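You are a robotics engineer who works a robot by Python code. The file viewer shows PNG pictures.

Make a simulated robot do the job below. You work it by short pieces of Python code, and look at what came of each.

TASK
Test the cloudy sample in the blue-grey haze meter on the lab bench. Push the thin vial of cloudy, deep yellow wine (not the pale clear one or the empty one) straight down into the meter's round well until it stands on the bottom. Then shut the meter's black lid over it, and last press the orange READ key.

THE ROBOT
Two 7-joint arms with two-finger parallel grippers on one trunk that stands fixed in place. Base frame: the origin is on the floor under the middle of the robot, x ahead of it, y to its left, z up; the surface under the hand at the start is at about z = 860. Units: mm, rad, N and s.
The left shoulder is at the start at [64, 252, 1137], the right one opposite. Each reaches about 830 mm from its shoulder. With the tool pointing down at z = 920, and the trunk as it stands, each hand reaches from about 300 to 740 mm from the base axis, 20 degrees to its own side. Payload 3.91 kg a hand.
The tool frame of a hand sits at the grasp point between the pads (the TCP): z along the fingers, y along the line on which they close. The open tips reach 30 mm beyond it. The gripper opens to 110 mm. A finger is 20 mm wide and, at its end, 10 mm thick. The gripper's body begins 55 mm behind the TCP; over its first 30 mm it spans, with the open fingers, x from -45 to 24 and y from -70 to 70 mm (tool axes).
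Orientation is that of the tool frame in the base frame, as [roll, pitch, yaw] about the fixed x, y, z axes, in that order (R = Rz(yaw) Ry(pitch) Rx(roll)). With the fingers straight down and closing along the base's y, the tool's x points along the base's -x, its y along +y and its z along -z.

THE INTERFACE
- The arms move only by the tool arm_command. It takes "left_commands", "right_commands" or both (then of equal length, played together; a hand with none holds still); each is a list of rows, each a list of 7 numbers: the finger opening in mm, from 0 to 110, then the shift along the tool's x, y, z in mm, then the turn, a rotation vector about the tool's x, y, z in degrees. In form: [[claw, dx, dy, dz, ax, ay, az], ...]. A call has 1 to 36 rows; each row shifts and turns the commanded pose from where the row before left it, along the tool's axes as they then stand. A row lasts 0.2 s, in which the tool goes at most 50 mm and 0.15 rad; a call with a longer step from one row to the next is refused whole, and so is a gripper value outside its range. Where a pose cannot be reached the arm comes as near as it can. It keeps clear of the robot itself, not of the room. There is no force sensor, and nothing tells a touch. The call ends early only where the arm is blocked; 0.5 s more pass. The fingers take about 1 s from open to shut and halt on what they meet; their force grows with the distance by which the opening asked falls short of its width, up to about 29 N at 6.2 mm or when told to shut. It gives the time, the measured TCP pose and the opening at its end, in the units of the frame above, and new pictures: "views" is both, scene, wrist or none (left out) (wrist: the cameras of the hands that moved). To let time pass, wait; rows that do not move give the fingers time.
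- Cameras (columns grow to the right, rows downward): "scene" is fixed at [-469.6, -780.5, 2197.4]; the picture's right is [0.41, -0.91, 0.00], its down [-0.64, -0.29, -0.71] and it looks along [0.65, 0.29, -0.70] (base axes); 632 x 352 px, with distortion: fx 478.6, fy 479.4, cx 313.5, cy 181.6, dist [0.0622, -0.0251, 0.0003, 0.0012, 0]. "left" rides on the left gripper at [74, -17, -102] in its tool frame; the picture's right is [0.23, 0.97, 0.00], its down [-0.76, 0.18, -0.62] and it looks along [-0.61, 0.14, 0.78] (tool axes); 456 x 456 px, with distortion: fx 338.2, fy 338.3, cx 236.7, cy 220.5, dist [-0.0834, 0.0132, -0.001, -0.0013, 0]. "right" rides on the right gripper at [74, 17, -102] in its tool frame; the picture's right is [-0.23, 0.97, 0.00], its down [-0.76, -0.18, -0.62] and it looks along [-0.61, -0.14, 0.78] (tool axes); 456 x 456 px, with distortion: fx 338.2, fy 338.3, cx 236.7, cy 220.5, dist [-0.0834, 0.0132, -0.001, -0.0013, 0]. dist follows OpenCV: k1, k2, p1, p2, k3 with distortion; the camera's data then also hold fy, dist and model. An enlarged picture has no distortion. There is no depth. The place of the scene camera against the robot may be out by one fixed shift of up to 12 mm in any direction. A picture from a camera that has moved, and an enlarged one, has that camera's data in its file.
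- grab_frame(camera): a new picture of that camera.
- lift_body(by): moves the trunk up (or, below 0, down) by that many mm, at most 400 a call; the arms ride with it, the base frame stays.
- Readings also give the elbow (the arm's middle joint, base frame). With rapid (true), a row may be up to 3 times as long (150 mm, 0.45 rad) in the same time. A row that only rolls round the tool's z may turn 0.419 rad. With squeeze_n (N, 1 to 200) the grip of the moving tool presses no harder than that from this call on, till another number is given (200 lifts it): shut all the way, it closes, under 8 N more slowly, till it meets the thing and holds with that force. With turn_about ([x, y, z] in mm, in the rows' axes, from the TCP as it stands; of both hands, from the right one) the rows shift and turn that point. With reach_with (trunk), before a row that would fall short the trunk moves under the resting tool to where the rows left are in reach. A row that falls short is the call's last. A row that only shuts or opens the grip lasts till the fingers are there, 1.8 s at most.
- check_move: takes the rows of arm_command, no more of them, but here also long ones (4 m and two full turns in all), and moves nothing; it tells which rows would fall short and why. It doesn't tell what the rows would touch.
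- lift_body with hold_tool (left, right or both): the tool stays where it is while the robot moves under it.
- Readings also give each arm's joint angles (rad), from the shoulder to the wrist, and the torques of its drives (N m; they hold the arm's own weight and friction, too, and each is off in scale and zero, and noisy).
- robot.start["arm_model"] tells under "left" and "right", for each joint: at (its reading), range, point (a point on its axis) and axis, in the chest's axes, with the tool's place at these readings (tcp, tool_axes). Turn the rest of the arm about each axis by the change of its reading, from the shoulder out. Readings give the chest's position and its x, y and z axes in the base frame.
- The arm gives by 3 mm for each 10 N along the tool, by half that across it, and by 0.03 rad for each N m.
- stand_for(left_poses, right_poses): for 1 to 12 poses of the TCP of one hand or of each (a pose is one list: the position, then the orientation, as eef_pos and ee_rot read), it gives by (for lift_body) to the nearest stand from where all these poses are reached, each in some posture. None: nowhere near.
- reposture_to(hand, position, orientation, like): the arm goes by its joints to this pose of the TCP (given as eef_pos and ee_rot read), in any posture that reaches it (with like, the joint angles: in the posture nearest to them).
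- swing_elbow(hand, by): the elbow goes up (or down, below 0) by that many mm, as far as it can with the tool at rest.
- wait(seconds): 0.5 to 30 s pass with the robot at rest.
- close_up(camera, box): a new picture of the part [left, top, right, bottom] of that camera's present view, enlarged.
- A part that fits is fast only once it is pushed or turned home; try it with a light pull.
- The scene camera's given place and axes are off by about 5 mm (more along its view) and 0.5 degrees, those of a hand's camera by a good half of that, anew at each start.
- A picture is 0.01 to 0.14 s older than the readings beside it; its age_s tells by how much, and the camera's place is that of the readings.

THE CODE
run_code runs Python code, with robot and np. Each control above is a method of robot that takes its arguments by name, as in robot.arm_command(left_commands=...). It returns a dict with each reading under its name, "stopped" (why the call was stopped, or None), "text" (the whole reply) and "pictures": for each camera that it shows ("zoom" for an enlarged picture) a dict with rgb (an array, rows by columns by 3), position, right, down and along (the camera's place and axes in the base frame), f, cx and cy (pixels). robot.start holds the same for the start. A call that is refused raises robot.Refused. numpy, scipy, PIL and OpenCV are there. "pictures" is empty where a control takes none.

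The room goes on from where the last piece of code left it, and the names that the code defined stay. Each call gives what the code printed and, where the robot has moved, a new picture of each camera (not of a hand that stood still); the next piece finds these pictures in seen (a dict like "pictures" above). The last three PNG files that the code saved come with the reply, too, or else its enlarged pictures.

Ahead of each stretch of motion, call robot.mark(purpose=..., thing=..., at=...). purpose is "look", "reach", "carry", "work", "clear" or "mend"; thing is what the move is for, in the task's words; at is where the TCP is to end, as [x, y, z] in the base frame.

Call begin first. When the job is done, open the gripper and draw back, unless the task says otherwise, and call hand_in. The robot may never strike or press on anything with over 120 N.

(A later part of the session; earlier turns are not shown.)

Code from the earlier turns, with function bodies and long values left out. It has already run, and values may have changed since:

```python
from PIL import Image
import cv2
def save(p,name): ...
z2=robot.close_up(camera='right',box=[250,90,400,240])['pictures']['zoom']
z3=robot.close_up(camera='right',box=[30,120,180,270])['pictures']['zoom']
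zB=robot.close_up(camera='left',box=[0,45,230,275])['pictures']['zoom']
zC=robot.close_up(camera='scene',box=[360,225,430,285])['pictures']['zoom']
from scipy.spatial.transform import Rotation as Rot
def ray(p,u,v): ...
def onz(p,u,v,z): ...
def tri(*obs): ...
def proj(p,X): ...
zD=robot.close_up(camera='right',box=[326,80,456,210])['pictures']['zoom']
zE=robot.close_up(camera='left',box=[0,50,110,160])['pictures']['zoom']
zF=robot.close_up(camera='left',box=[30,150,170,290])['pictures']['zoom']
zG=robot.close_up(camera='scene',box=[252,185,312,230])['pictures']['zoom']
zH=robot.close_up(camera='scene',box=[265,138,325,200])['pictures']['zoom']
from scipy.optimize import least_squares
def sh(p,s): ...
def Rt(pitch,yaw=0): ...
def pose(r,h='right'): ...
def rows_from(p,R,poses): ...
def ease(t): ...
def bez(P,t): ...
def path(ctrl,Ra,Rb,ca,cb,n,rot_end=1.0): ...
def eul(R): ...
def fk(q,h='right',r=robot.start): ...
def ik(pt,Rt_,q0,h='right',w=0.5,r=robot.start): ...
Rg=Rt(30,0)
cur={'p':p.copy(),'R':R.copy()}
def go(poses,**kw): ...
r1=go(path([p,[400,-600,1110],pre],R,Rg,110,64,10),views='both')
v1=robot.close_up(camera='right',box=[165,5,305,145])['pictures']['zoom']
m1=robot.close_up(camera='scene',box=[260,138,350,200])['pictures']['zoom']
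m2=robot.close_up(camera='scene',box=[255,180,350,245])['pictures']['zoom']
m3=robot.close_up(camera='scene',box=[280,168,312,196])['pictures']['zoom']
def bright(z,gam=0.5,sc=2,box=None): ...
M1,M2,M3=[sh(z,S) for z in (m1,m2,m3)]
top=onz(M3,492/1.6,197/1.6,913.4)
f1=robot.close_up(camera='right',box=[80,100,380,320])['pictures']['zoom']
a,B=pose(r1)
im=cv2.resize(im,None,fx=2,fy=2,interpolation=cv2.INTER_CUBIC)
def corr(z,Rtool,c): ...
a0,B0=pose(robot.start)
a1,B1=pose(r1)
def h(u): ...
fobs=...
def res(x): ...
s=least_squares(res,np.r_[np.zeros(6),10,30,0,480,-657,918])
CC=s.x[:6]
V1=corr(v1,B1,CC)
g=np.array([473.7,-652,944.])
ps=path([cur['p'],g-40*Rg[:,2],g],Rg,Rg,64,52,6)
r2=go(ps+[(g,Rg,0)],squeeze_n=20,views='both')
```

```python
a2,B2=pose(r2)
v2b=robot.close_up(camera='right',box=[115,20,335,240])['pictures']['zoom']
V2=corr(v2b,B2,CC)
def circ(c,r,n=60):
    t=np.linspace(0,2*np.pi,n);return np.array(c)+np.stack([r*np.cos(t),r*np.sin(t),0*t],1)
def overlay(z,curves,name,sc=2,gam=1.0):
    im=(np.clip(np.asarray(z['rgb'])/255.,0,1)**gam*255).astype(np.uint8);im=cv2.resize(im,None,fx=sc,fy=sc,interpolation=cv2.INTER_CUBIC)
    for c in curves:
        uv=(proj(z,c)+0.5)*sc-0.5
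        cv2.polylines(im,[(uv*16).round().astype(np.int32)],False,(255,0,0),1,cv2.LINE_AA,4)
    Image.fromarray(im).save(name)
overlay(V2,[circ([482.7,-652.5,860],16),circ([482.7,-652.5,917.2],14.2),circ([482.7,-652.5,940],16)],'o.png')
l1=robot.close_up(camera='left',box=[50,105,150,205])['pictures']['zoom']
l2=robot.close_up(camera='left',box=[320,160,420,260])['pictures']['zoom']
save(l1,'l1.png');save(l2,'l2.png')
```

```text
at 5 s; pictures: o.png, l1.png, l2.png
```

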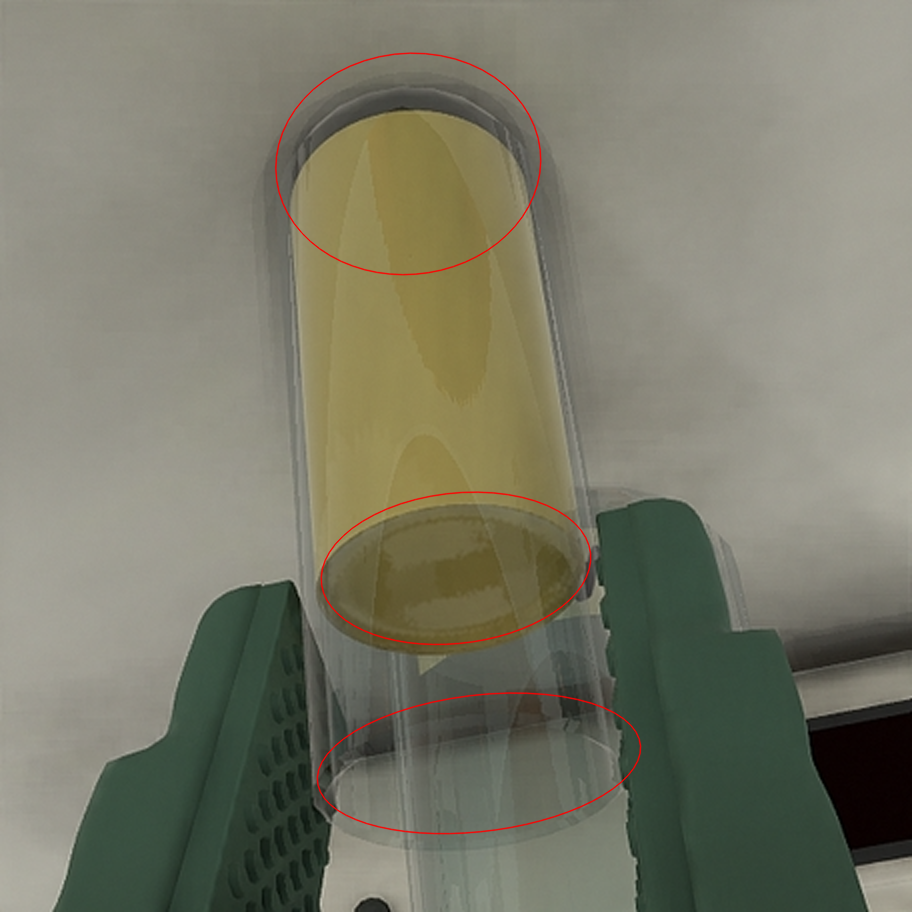

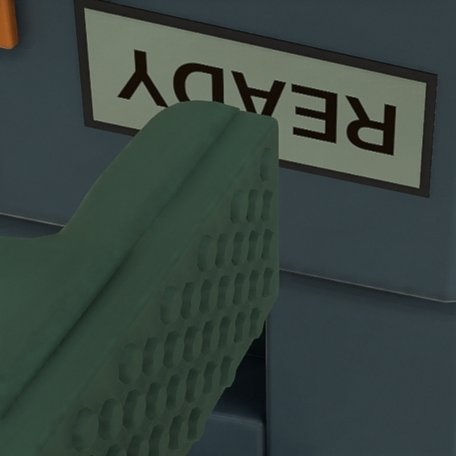

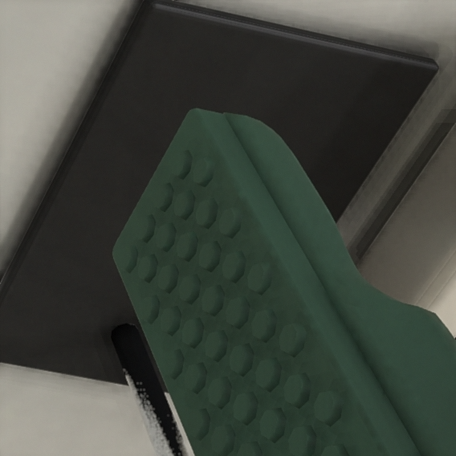

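```python
Z3=corr(z3,B0,CC)
print('liq',tri((V2,h(452),h(580)),(V1,243,298)),tri((V2,h(452),h(580)),(Z3,142,179)),tri((V2,h(452),h(580)),(V1,243,298),(Z3,142,179)))
print('bottom front',tri((V2,h(410),h(86)),(V1,208,35)))
print('top far',tri((V2,h(478),h(846)),(V1,262,447)))
rl=robot.wait if False else None
aL,BL=pose(r2,'left');print(aL,pose(robot.start,'left')[0],l1['position'],zB['position'])
fl=[(l1,-1,1,277,118),(l1,-1,-1,279,292),(l2,1,1,192,108),(l2,1,-1,112,255)]
def resL(c):
    out=[]
    for z,sy,sx,u,v in fl:
        X=aL+BL@np.array([sx*9.63,sy*(55+1.37),29.84]);out+=list((proj(corr(z,BL,c),X)[0]-[u,v])/z['f']*150/0.5)
    return np.r_[out,c[:3]/3,c[3:]/0.3]
s=least_squares(resL,np.zeros(6));print(s.x,s.fun);CL=s.x
BL0=pose(robot.start,'left')[1]
D_=corr(zD,B0,CC);E_=corr(zE,BL0,CL);B_=corr(zB,BL0,CL);F_=corr(zF,BL0,CL)
print(tri((D_,245,160),(E_,253,85)),tri((D_,406,125),(E_,412,122)),tri((D_,327,142),(E_,340,105)))
```

```text
liq (array([ 479.7, -652.2,  919.9]), [0.4, 0.4]) (array([ 483.3, -652.8,  917. ]), [0.4, 0.4]) (array([ 483. , -652.5,  917.2]), [0.7, 0.4, 0.3])
bottom front (array([ 472.5, -650. ,  857.6]), [0.7, 0.7])
top far (array([ 494.5, -654.6,  943.7]), [1.0, 1.0])
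[ 428.6  -51.9 1248.5] [ 428.6  -51.9 1248.5] [ 355.8  -69.1 1350.1] [ 355.8  -69.1 1350.1]
[ 3.11 -1.18  1.11  0.13  0.09 -0.13] [ 0.06  0.04 -0.27  0.34 -0.01  0.12  0.21 -0.75  1.04 -0.39  0.37  0.43  0.3  -0.45]
(array([ 507. , -265.2,  903.3]), [0.4, 0.4]) (array([ 506. , -213.8,  904.8]), [0.6, 0.6]) (array([ 507.1, -237.9,  902.4]), [0.4, 0.4])
at 5 s; pictures: none, as the robot has not moved
```

```python
from scipy.spatial import ConvexHull
def ycont(z,seed,thr=None):
    im=np.asarray(z['rgb']).astype(np.float32);im=cv2.GaussianBlur(im,(0,0),0.8)
    s=((im[...,0]+im[...,1])/2-im[...,2])
    m=(s>(thr or 30)).astype(np.uint8)
    m=cv2.morphologyEx(m,cv2.MORPH_OPEN,np.ones((7,7),np.uint8))
    n,l=cv2.connectedComponents(m);m=(l==l[seed[1],seed[0]]).astype(np.uint8)
    c=max(cv2.findContours(m,cv2.RETR_EXTERNAL,cv2.CHAIN_APPROX_NONE)[0],key=len)[:,0].astype(float)
    return c[::4]
def sd(z,pts,c):
    uv=proj(z,pts);H=ConvexHull(uv);return (c@H.equations[:,:2].T+H.equations[:,2]).max(1)
c1=ycont(v1,(230,170));c2=ycont(v2b,(215,150));c0=ycont(z3,(175,130))
def cyl(x,y,zb,zt,r,tx=0,ty=0):
    return np.r_[circ([x+tx*(zt-zb),y+ty*(zt-zb),zb],r,90),circ([x,y,zt],r,90)]
def f(x):
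    P=cyl(*x[:5]);return np.r_[sd(V1,P,c1),sd(Z3,P,c0)]
s=least_squares(f,[482,-652,864,917,14],loss='soft_l1');print('before',s.x,np.median(abs(s.fun)));cb=s.x
def f(x):
    return np.r_[sd(V1,cyl(*x[:5]),c1),sd(Z3,cyl(*x[:5]),c0),sd(V2,cyl(*x[:5]),c2)]
s=least_squares(f,[482,-652,864,917,14],loss='soft_l1');print('all',s.x,np.median(abs(s.fun)))
def f(x):
    return sd(V2,cyl(x[0],x[1],x[2],x[2]+cb[3]-cb[2],cb[4],x[3],x[4]),c2)
s=least_squares(f,[482,-652,864,0,0],loss='soft_l1');print('after',s.x[:3],np.degrees(s.x[3:]),np.median(abs(s.fun)))
x=s.x
overlay(V2,[circ([x[0]+x[3]*(cb[3]-cb[2]),x[1]+x[4]*(cb[3]-cb[2]),x[2]],cb[4]),circ([x[0],x[1],x[2]+cb[3]-cb[2]],cb[4])],'o.png')
overlay(V1,[circ([cb[0],cb[1],cb[2]],cb[4]),circ([cb[0],cb[1],cb[3]],cb[4]),circ([cb[0],cb[1],941],15.5),circ([cb[0],cb[1],860],15.5)],'o1.png')
```

```text
before [ 482.73 -652.31  865.32  918.81   13.78] 0.5909523981708418
all [ 482.61 -652.53  865.52  918.72   13.67] 1.5543039103101144
after [ 485.02 -653.62  863.45] [-0.31  0.16] 0.6221427716756409
at 5 s; pictures: o.png, o1.png
```

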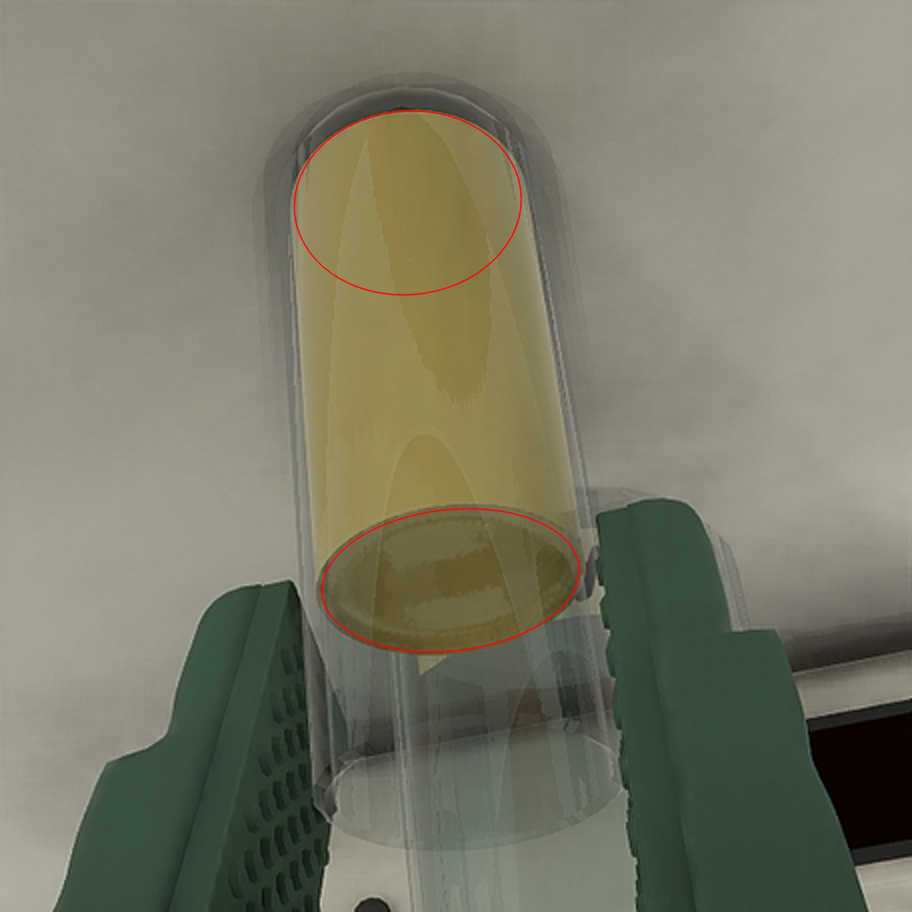

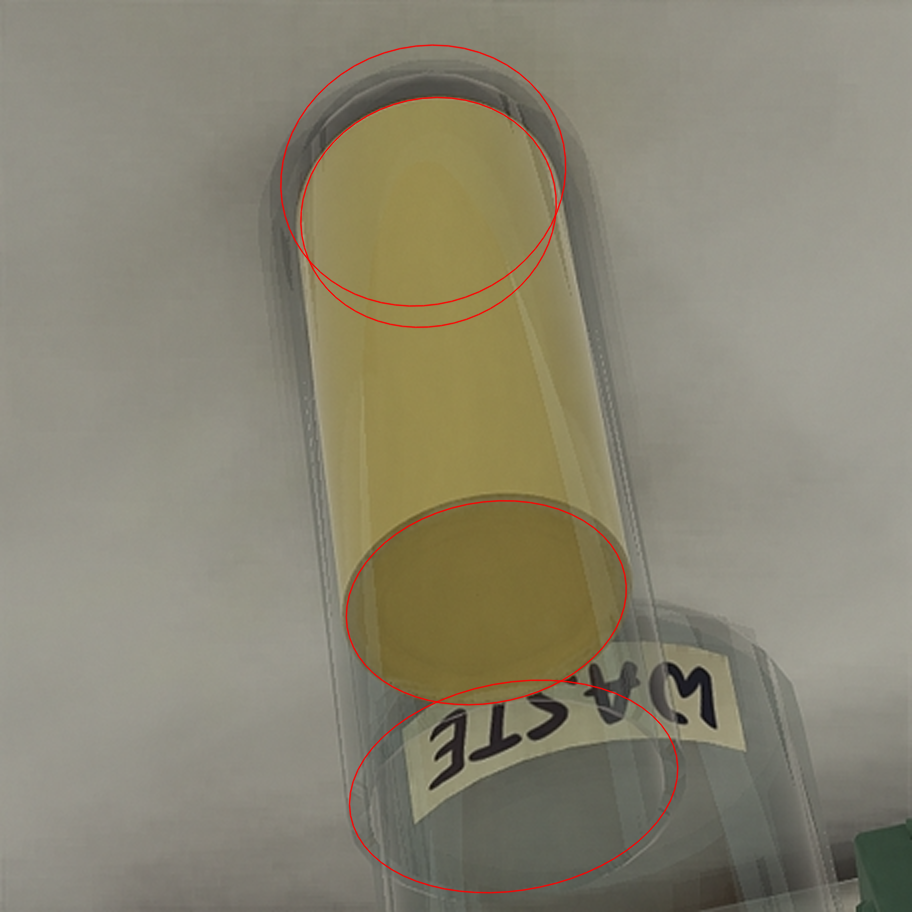

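```python
I3=np.eye(3)
K=[(zG,tri((D_,245,160),(E_,253,85))[0],373,274),(zG,tri((D_,406,125),(E_,412,122))[0],271,239),(zG,tri((D_,327,142),(E_,340,105))[0],319,256),(zC,[482.7,-652.3,918.5],311,208)]
pairs=[((zG,413,141),(E_,227,269)),((zG,397,167),(E_,223,216)),((zG,206,38),(B_,296,209)),((zG,165,95),(B_,298,155)),((zG,362,162),(B_,141,122)),((zH,250,162),(F_,389,238)),((zH,303,84),(F_,248,340))]
def rs(c):
    out=[]
    for z,X,u,v in K: out+=list((proj(corr(z,I3,c),X)[0]-[u,v])/z['f']*1700/1.0)
    for (z,u,v),o2 in pairs:
        o,d=ray(corr(z,I3,c),u,v);oo,dd=ray(*o2);n=np.cross(d,dd);out.append((o-oo)@n/np.linalg.norm(n)/1.5)
    return np.r_[out,c[:3]/9,c[3:]/0.5]
s=least_squares(rs,np.zeros(6));CS=s.x;print(CS,s.fun)
for (z,u,v),o2 in pairs: print(tri((corr(z,I3,CS),u,v),o2))
zd=tri((corr(zH,I3,CS),250,162),(F_,389,238))[0][2]
W=np.mean([onz(corr(m3,I3,CS),u/1.6,v/1.6,zd) for u,v in ((492,197),(680,263),(388,349),(582,412))],0);print('well',W)
via=np.array([W[0]-22,W[1]-55,1045.])
robot.mark(purpose='carry',thing='thin vial of cloudy, deep yellow wine',at=[float(W[0]-9.3),float(W[1]),float(zd+42)])
ps=path([cur['p'],cur['p']+[0,0,150],[490,-600,1090],[590,-400,1075],via],Rg,Rg,0,0,18)
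print(np.array([x[0] for x in ps]).round())
chk=robot.check_move(right_commands=rows_from(cur['p'],cur['R'],ps));print(chk['text'])
```

```text
[10.73  0.2  -8.02 -0.53  0.17  0.08] [ 0.48 -0.24 -0.03 -0.98  0.39 -0.26 -0.07 -0.03 -0.12 -0.71 -0.32 -0.22  0.43 -0.85 -0.77  1.19  0.02 -0.89 -1.06  0.35  0.16]
(array([ 555.2, -262.2,  941.9]), [0.1, 0.1])
(array([ 538.1, -262.2,  941.2]), [0.5, 0.5])
(array([ 578.2, -144.2,  936. ]), [0.2, 0.2])
(array([ 537. , -145.1,  937.9]), [0.2, 0.2])
(array([ 537.8, -245.4,  938.1]), [0.3, 0.3])
(array([ 726. , -131.8,  919.6]), [0.6, 0.6])
(array([ 721.9, -176.3, 1010.3]), [0.6, 0.6])
well [ 668.28 -219.87  919.6 ]
[[ 474. -652.  949.]
 [ 474. -652.  961.]
 [ 474. -650.  981.]
 [ 476. -646. 1007.]
 [ 481. -634. 1036.]
 [ 491. -610. 1059.]
 [ 506. -576. 1071.]
 [ 523. -539. 1076.]
 [ 540. -501. 1076.]
 [ 558. -464. 1074.]
 [ 575. -427. 1070.]
 [ 592. -392. 1066.]
 [ 607. -360. 1061.]
 [ 620. -332. 1057.]
 [ 631. -308. 1052.]
 [ 639. -290. 1049.]
 [ 644. -279. 1046.]
 [ 646. -275. 1045.]]
every row is in reach
at 5 s; pictures: scene
```

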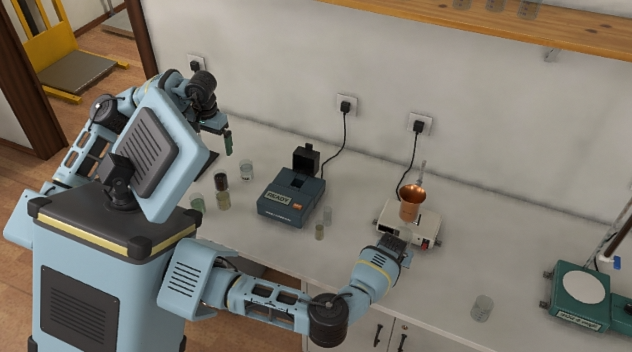

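```python
via=np.array([622,-268,1042.])
ps=path([cur['p'],cur['p']+[0,0,150],[485,-600,1090],[560,-380,1075],via],Rg,Rg,0,0,18)
r3=go(ps,views='both')
w1=robot.close_up(camera='right',box=[215,0,415,200])['pictures']['zoom']
```

```text
stopped None pos [ 622.1 -269.7 1043.3] aim [ 622. -268. 1042.] rot err [-0.1   0.03  0.08] open 31.3 t 9.4
q [1.662, 0.688, -0.801, 1.695, 0.93, -1.721, 0.693] tau [19.32, 1.78, 9.06, 2.24, -0.44, 0.47, -0.06] chest [46.0, -0.4, 1146.3]
at 9 s; pictures: scene, right, 052_zoom.png
```

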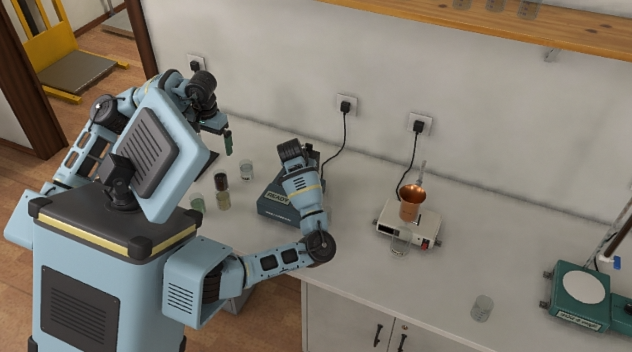

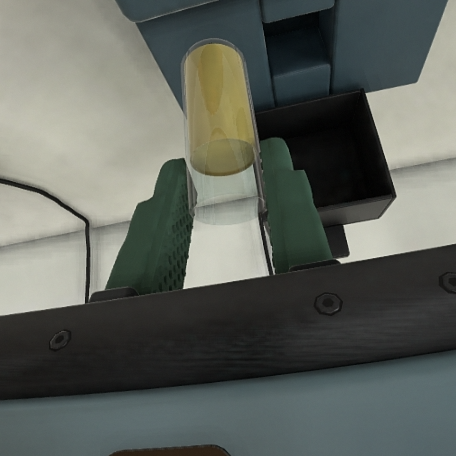

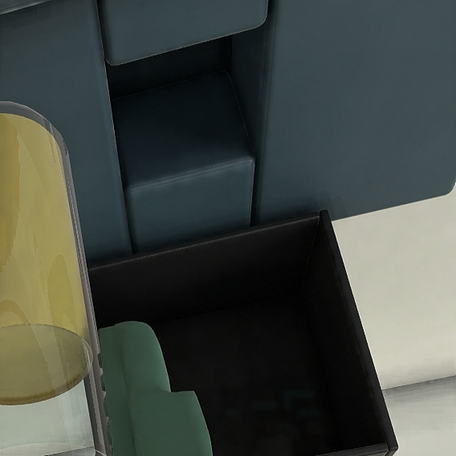

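```python
a3,B3=pose(r3)
w2=robot.close_up(camera='right',box=[245,0,355,110])['pictures']['zoom']
w3=robot.close_up(camera='right',box=[240,70,440,270])['pictures']['zoom']
v3=robot.close_up(camera='right',box=[115,20,335,240])['pictures']['zoom']
bright(w2,0.5,2).save('a.png');bright(w3,0.5,2).save('b.png');bright(v3,1,2).save('c.png')
```

```text
at 9 s; pictures: a.png, b.png, c.png
```

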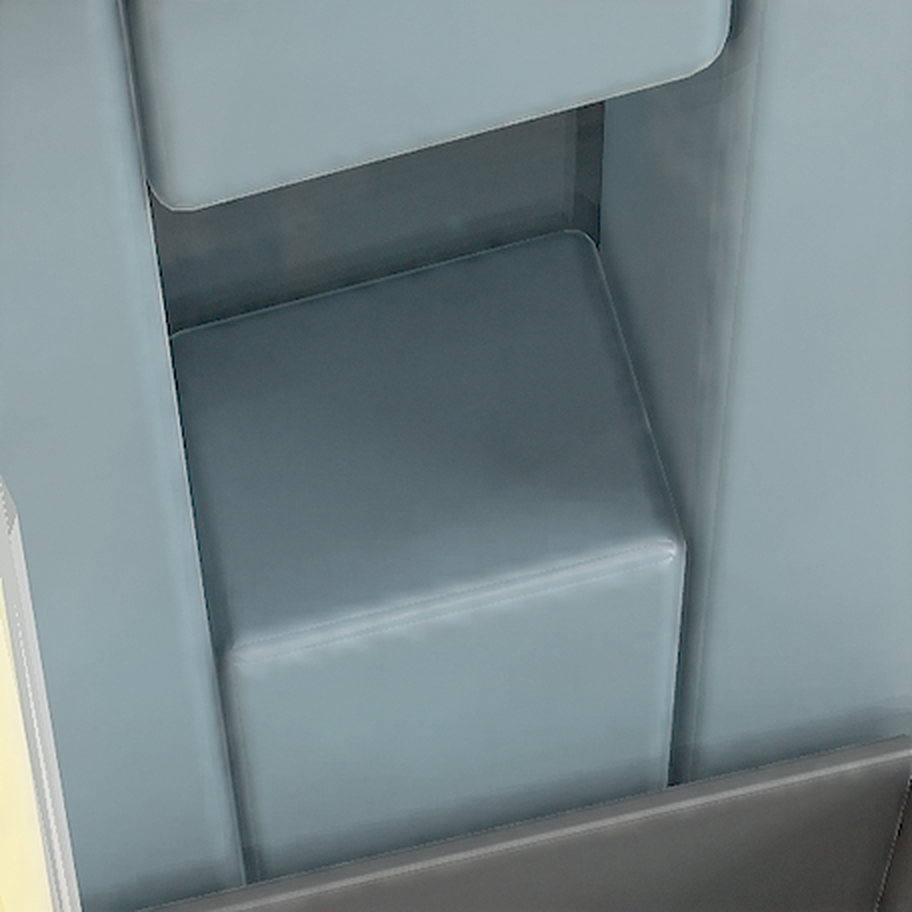

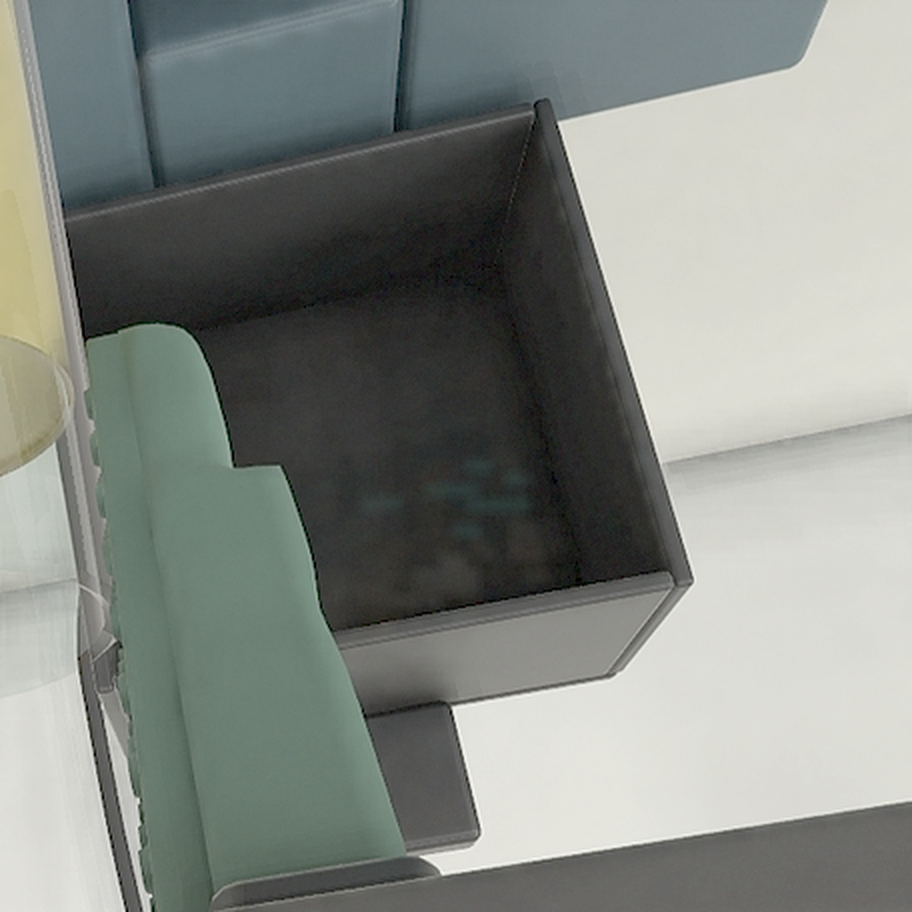

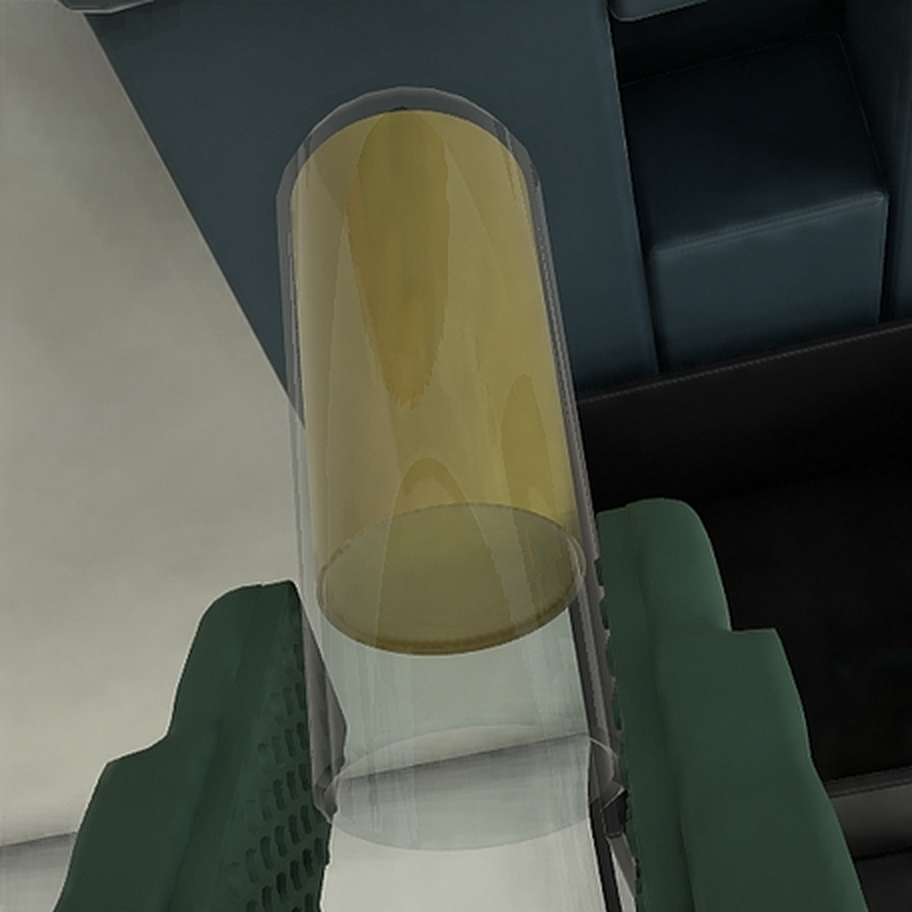

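```python
W2,W3=corr(w2,B3,CC),corr(w3,B3,CC)
M1,M2,M3=[corr(z,I3,CS) for z in (m1,m2,m3)]
def lid(u,v): return (M1,180+(u+.5)/3-.5,10+(v+.5)/3-.5)
print('hinge corner',tri((W3,h(545),h(101)),(F_,299,215)),tri((W3,h(545),h(101)),lid(192,527)))
print('lid top corner',tri((W3,h(690),h(582)),(F_,248,340)),tri((W3,h(690),h(582)),lid(197,220)))
print('lid roof top corner',tri((W3,h(615),h(676)),lid(297,101)))
print('tab top left front',tri((W3,h(478),h(835)),lid(412,68)),'tab base',tri((W3,h(447),h(703)),lid(410,156)))
print('deck corner',tri((W3,h(800),h(66)),(F_,389,238)),tri((W3,h(800),h(66)),(M1,193,162)))
print('well back left',tri((W2,h(680),h(548)),(M3,492/1.6,197/1.6)),tri((W2,h(680),h(548)),(F_,253,155)))
print('well back right',tri((W2,h(230),h(654)),(M3,680/1.6,263/1.6)))
print('well floor back left',tri((W2,h(590),h(232)),(M3,492/1.6,347/1.6)))
for zd in (916,920):
    print(zd,[onz(W2,h(u),h(v),zd-1) for u,v in ((684,545),(222,654),(730,65),(150,215))])
```

```text
hinge corner (array([ 714.4, -176.2,  926. ]), [0.5, 0.5]) (array([ 716.5, -175.1,  923.7]), [0.1, 0.1])
lid top corner (array([ 720.2, -176. , 1011.1]), [0.0, 0.0]) (array([ 724.1, -174.7, 1009.6]), [0.0, 0.0])
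lid roof top corner (array([ 772.9, -175.3, 1005.7]), [0.2, 0.2])
tab top left front (array([ 766. , -206.6, 1032. ]), [0.4, 0.4]) tab base (array([ 764.4, -206.6, 1007.9]), [0.5, 0.5])
deck corner (array([ 724.4, -131.7,  921.2]), [0.5, 0.5]) (array([ 724.3, -132.5,  922. ]), [0.3, 0.3])
well back left (array([ 692.4, -199.2,  917.7]), [0.1, 0.1]) (array([ 685.8, -200.5,  923. ]), [0.9, 0.9])
well back right (array([ 690.5, -239.2,  918.9]), [0.4, 0.4])
well floor back left (array([ 692. , -198.8,  878.1]), [0.5, 0.5])
916 [array([ 695.19, -198.02,  915.  ]), array([ 694.9 , -239.57,  915.  ]), array([ 650.42, -197.56,  915.  ]), array([ 650.07, -240.57,  915.  ])]
920 [array([ 691.03, -199.16,  919.  ]), array([ 690.75, -239.78,  919.  ]), array([ 647.27, -198.71,  919.  ]), array([ 646.92, -240.76,  919.  ])]
at 9 s; pictures: none, as the robot has not moved
```

```python
W=np.array([669.2,-219.5,920.]);T=np.array([W[0]-9.5,W[1],961.])
robot.mark(purpose='carry',thing='thin vial of cloudy, deep yellow wine',at=[float(x) for x in T])
ps=path([cur['p'],[T[0],T[1],1040],[T[0],T[1],1010]],Rg,Rg,0,0,6)
r4=go(ps,views='both')
a4,B4=pose(r4)
v4=robot.close_up(camera='right',box=[115,0,335,220])['pictures']['zoom']
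V4=corr(v4,B4,CC)
sq=lambda c,hw,z:np.array([[c[0]+i*hw,c[1]+j*hw,z] for i,j in ((-1,-1),(-1,1),(1,1),(1,-1),(-1,-1))])
overlay(V4,[sq(W,21,919),circ(a4+[9.5,0,-81],15.5)],'o.png',gam=0.6)
lv=robot.close_up(camera='left',box=[0,130,150,280])['pictures']['zoom'];save(lv,'lv.png')
```

```text
stopped None pos [ 659.2 -220.2 1008.6] aim [ 659.7 -219.5 1010. ] rot err [0.01 0.03 0.08] open 31.3 t 10.9
q [1.679, 0.541, -0.895, 1.531, 0.843, -1.632, 0.707] tau [20.25, 1.47, 8.96, 3.55, -0.41, 0.47, -0.06] chest [46.0, -0.3, 1146.6]
at 11 s; pictures: scene, right, o.png, lv.png
```

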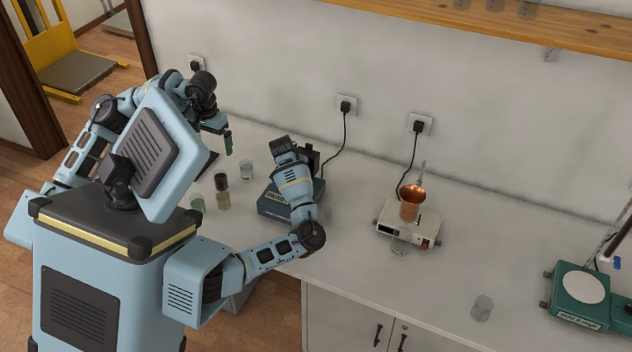

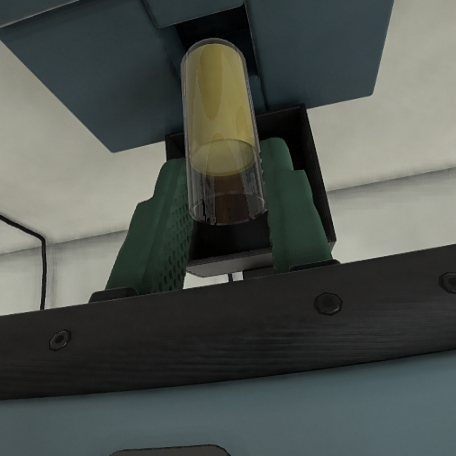

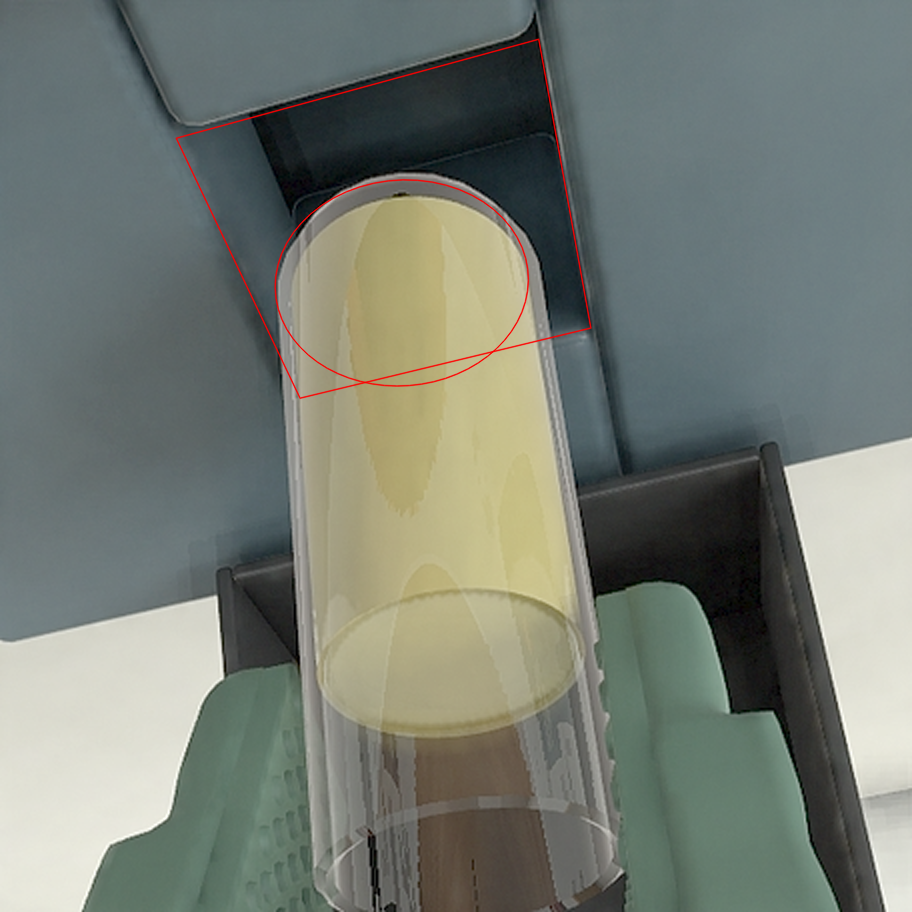

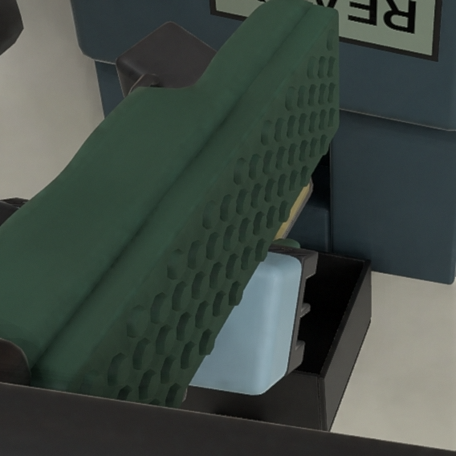

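```python
T=np.array([659.8,-219.3,959.5])
robot.mark(purpose='work',thing='thin vial of cloudy wine, down into the well',at=[float(x) for x in T])
ps=path([cur['p'],T],Rg,Rg,0,0,8)
r5=go(ps,views='both')
a5,B5=pose(r5)
v5=robot.close_up(camera='right',box=[115,0,335,220])['pictures']['zoom']
V5=corr(v5,B5,CC)
overlay(V5,[sq(W,21,919),circ(a5+[9.5,0,-81],15.5)],'o.png',gam=0.6)
```

```text
stopped None pos [ 659.  -221.7  962.6] aim [ 659.8 -219.3  959.5] rot err [ 0.04 -0.08  0.13] open 31.3 t 12.7
q [1.592, 0.55, -0.911, 1.538, 0.792, -1.552, 0.717] tau [17.57, 2.31, 8.22, 2.61, -0.41, 0.17, -0.06] chest [45.5, -0.2, 1146.7]
at 13 s; pictures: scene, right, o.png
```

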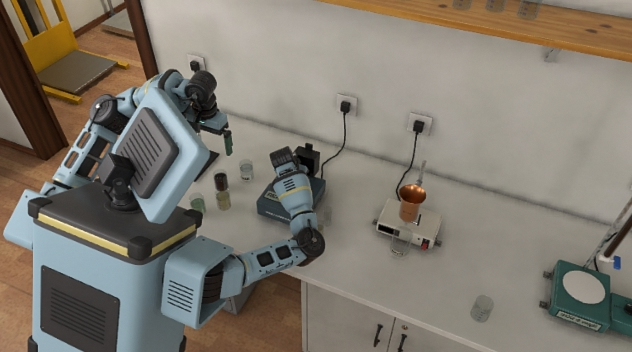

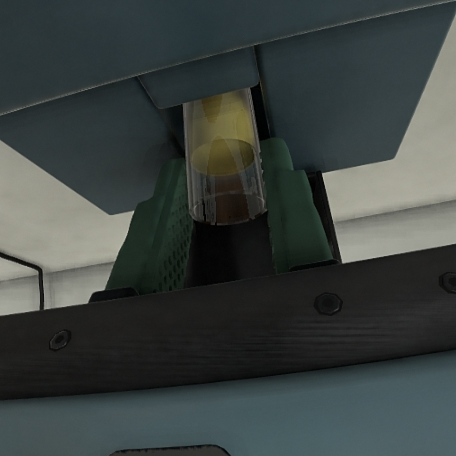

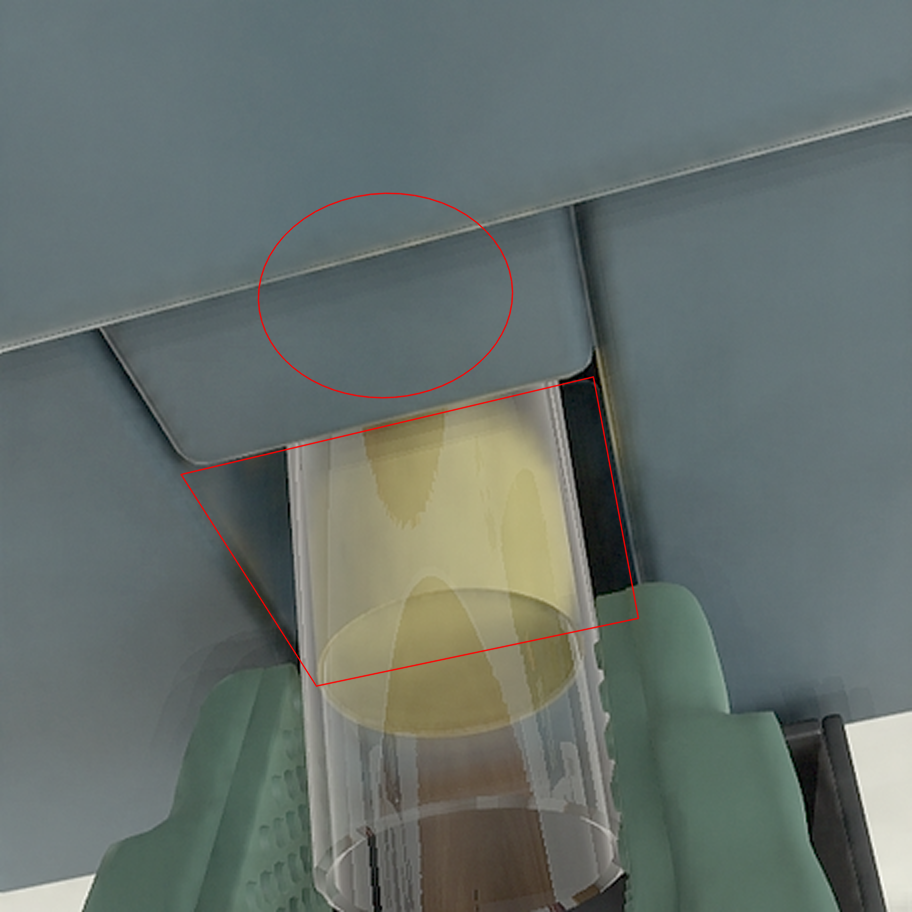

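```python
T=np.array([659.8,-219.3,956.5])
r6=go(path([cur['p'],T],Rg,Rg,0,0,2),views='wrist')
a6,B6=pose(r6)
v6=robot.close_up(camera='right',box=[115,0,335,220])['pictures']['zoom']
V6=corr(v6,B6,CC)
overlay(V6,[sq(W,21,919)],'o.png',gam=0.6)
```

```text
stopped None pos [ 658.8 -221.7  962.6] aim [ 659.8 -219.3  956.5] rot err [ 0.01 -0.37  0.08] open 31.3 t 13.3
q [1.59, 0.552, -0.911, 1.541, 0.787, -1.55, 0.719] tau [14.61, 2.56, 6.37, 1.33, -0.01, -0.07, -0.12] chest [45.5, -0.4, 1145.2]
at 13 s; pictures: scene, o.png
```

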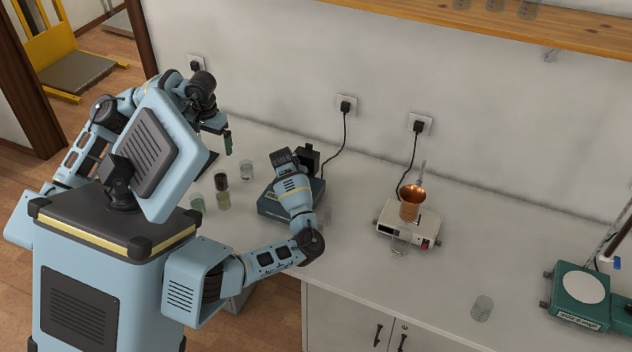

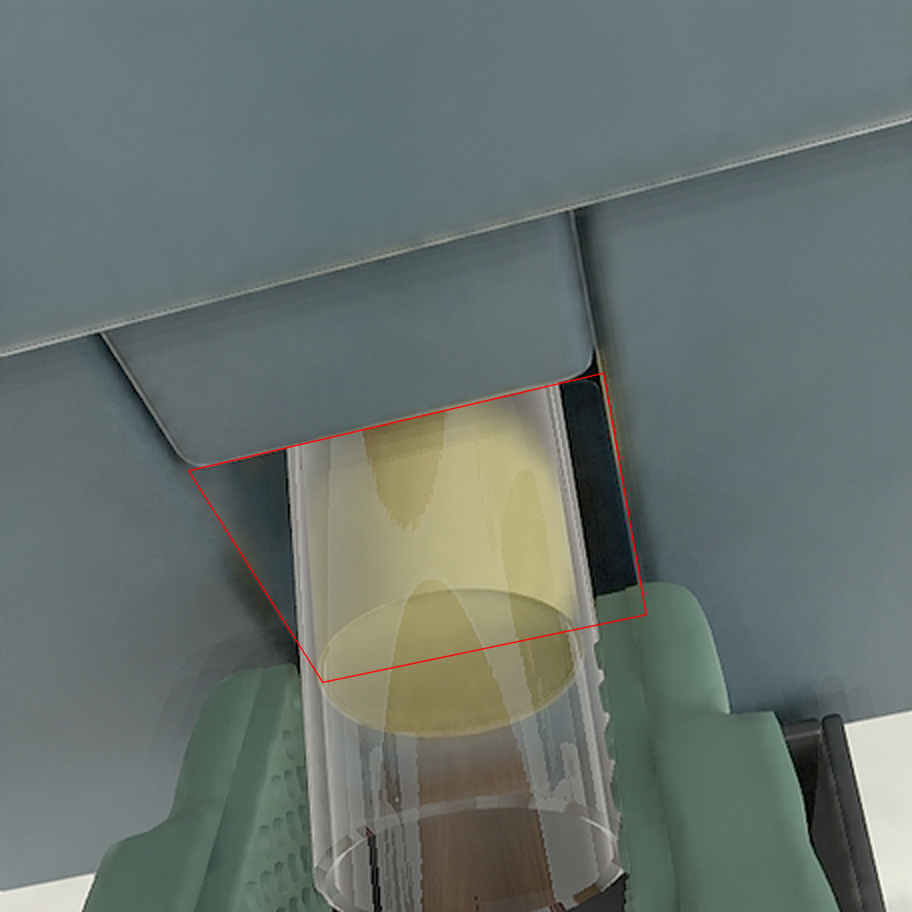

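```python
up=np.array([659.5,-220.5,962.])
tab=np.array([770.5,-219.5,1025.]);gt=tab-20*Rg[:,2];pre=gt-38*Rg[:,2]
ps=path([up,up+[-8,0,95],[680,-219.5,1095],pre],Rg,Rg,52,52,9)
print(np.array([np.r_[x[0],(x[0]+Rg@[-10,0,30])[[0,2]],(x[0]+Rg@[10,0,30])[[0,2]]] for x in ps]).round())
print(robot.check_move(right_commands=rows_from(cur['p'],cur['R'],[(up,Rg,52)]+ps+[(gt,Rg,52)]))['text'])
robot.mark(purpose='clear',thing='thin vial of cloudy wine',at=[float(x) for x in up])
r7=go([(up,Rg,0),(up,Rg,52)],views='wrist')
```

```text
[[ 659. -220.  968.  683.  947.  665.  937.]
 [ 658. -220.  984.  682.  963.  665.  953.]
 [ 659. -220. 1008.  682.  987.  665.  977.]
 [ 663. -220. 1035.  686. 1014.  669. 1004.]
 [ 675. -220. 1062.  698. 1041.  681. 1031.]
 [ 697. -220. 1078.  720. 1057.  703. 1047.]
 [ 720. -220. 1080.  743. 1059.  726. 1049.]
 [ 736. -220. 1077.  759. 1056.  742. 1046.]
 [ 742. -220. 1075.  765. 1054.  748. 1044.]]
every row is in reach
stopped None pos [ 660.2 -221.6  960.6] aim [ 659.5 -220.5  962. ] rot err [ 0.07  0.21 -0.03] open 52.3 t 14.1
q [1.592, 0.55, -0.911, 1.534, 0.792, -1.555, 0.712] tau [20.56, 1.83, 9.05, 2.98, -0.28, 0.32, -0.09] chest [46.0, -0.6, 1145.1]
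at 14 s; pictures: scene, right
```

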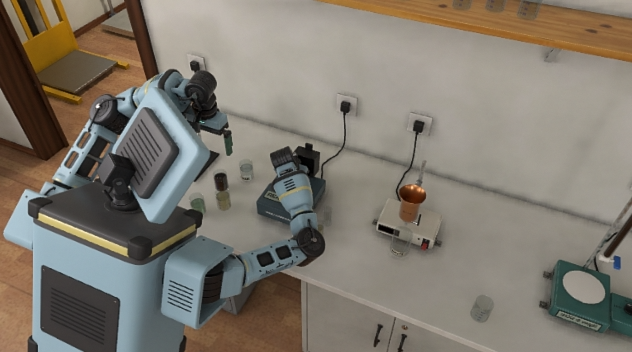

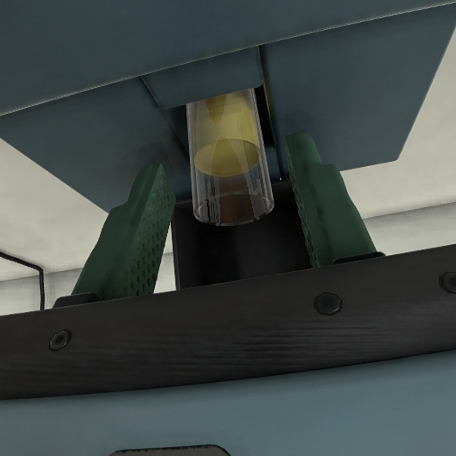

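```python
a7,B7=pose(r7)
v7=robot.close_up(camera='right',box=[115,20,335,240])['pictures']['zoom']
overlay(corr(v7,B7,CC),[sq(W,21,919),circ([669.2,-220.5,960],15.7),circ([669.2,-220.5,937],14.2)],'o.png',gam=0.6)
robot.mark(purpose='reach',thing="the meter's black lid, by its tab",at=[float(x) for x in gt])
r8=go(ps,views='both')
a8,B8=pose(r8)
t1=robot.close_up(camera='right',box=[110,20,350,260])['pictures']['zoom']
T1=corr(t1,B8,CC)
def boxw(x0,x1,y0,y1,z0,z1):
    f=lambda z:np.array([[x0,y0,z],[x0,y1,z],[x1,y1,z],[x1,y0,z],[x0,y0,z]],float)
    return [f(z0),f(z1)]
overlay(T1,boxw(765.5,775.5,-232.5,-206.5,1007.5,1032),'t.png',gam=0.55)
```

```text
stopped None pos [ 741.4 -219.4 1075. ] aim [ 741.5  -219.5  1075.23] rot err [ 0.07  0.26 -0.03] open 52.3 t 16.2
q [1.932, 0.323, -0.901, 0.981, 0.846, -1.559, 0.456] tau [23.09, -0.16, 7.3, 3.77, -0.34, 0.57, -0.05] chest [47.0, 0.5, 1145.3]
at 16 s; pictures: scene, right, o.png, t.png
```

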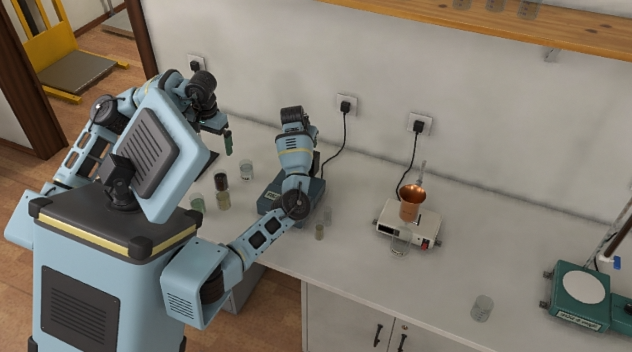

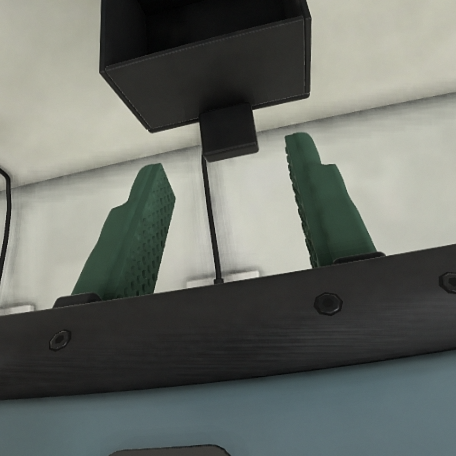

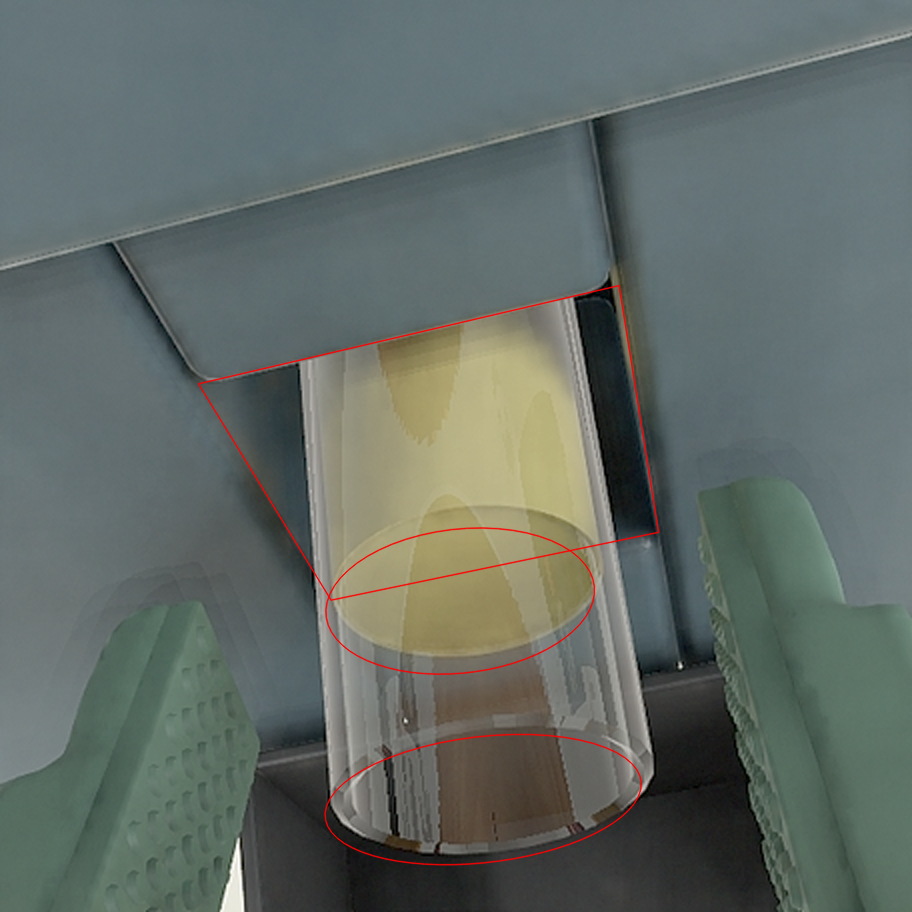

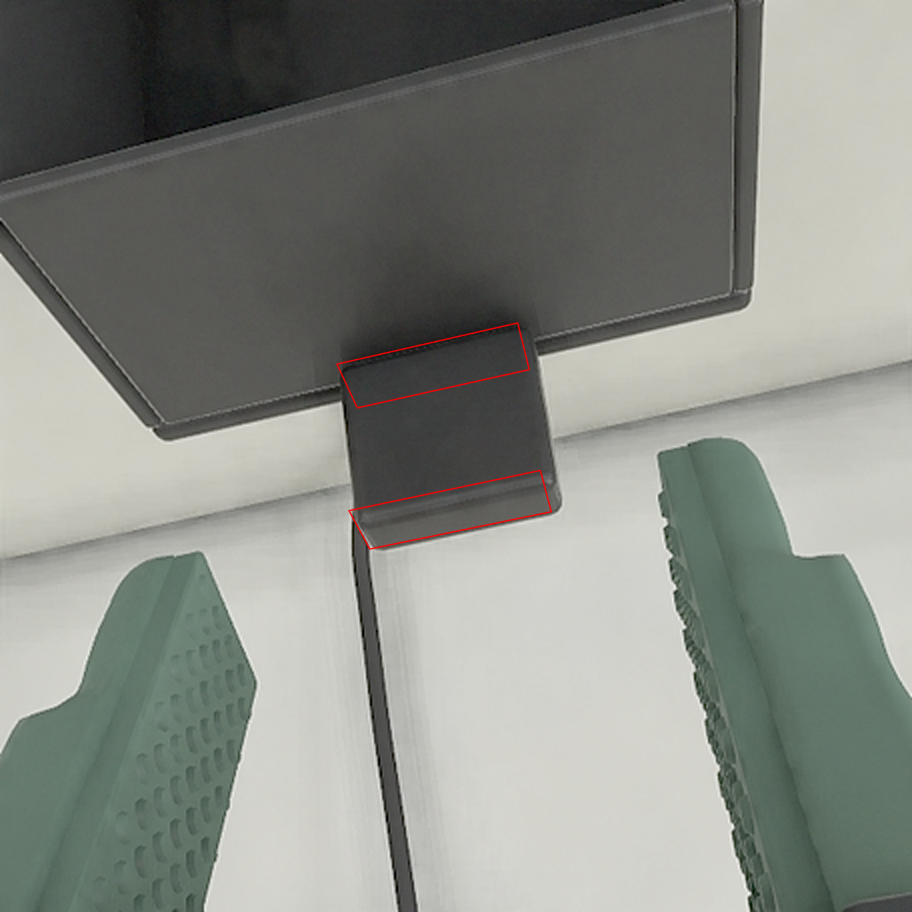

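```python
tab=np.array([770.5,-218.8,1025.]);gt=tab-20*Rg[:,2]
robot.mark(purpose='reach',thing="the meter's black lid, by its tab",at=[float(x) for x in gt])
r9=go(path([cur['p'],gt],Rg,Rg,52,42,4)+[(gt,Rg,0)],squeeze_n=5,views='wrist')
a9,B9=pose(r9)
t2=robot.close_up(camera='right',box=[110,20,350,260])['pictures']['zoom'];bright(t2,0.55,2).save('t.png')
H=np.array([715.5,-218.8,922.])
def arc(th): return H+Rot.from_euler('y',-th,degrees=True).apply(tab-H)
n=16
pa=[(arc(96*ease(i/n))-20*Rg[:,2],Rg,0) for i in range(1,n+1)]
print(np.array([x[0] for x in pa]).round(1))
print(robot.check_move(right_commands=rows_from(cur['p'],cur['R'],pa))['text'])
```

```text
stopped None pos [ 761.9 -220.5 1040.7] aim [ 760.5  -218.8  1042.32] rot err [-0.13 -0.08  0.03] open 27.8 t 18.9
q [1.906, 0.278, -0.906, 0.859, 0.82, -1.454, 0.408] tau [23.75, 0.81, 6.48, 3.57, -0.33, 0.32, -0.08] chest [46.9, 0.6, 1145.3]
[[ 758.6 -218.8 1043.3]
 [ 752.9 -218.8 1046. ]
 [ 744.  -218.8 1049.6]
 [ 732.  -218.8 1053. ]
 [ 717.4 -218.8 1055.5]
 [ 700.9 -218.8 1056. ]
 [ 683.3 -218.8 1054. ]
 [ 665.8 -218.8 1049.1]
 [ 649.2 -218.8 1041.6]
 [ 634.4 -218.8 1031.9]
 [ 622.  -218.8 1021. ]
 [ 612.4 -218.8 1009.8]
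 [ 605.4 -218.8  999.4]
 [ 600.8 -218.8  990.9]
 [ 598.2 -218.8  985.3]
 [ 597.3 -218.8  983.3]]
every row is in reach
at 19 s; pictures: scene, right, t.png
```

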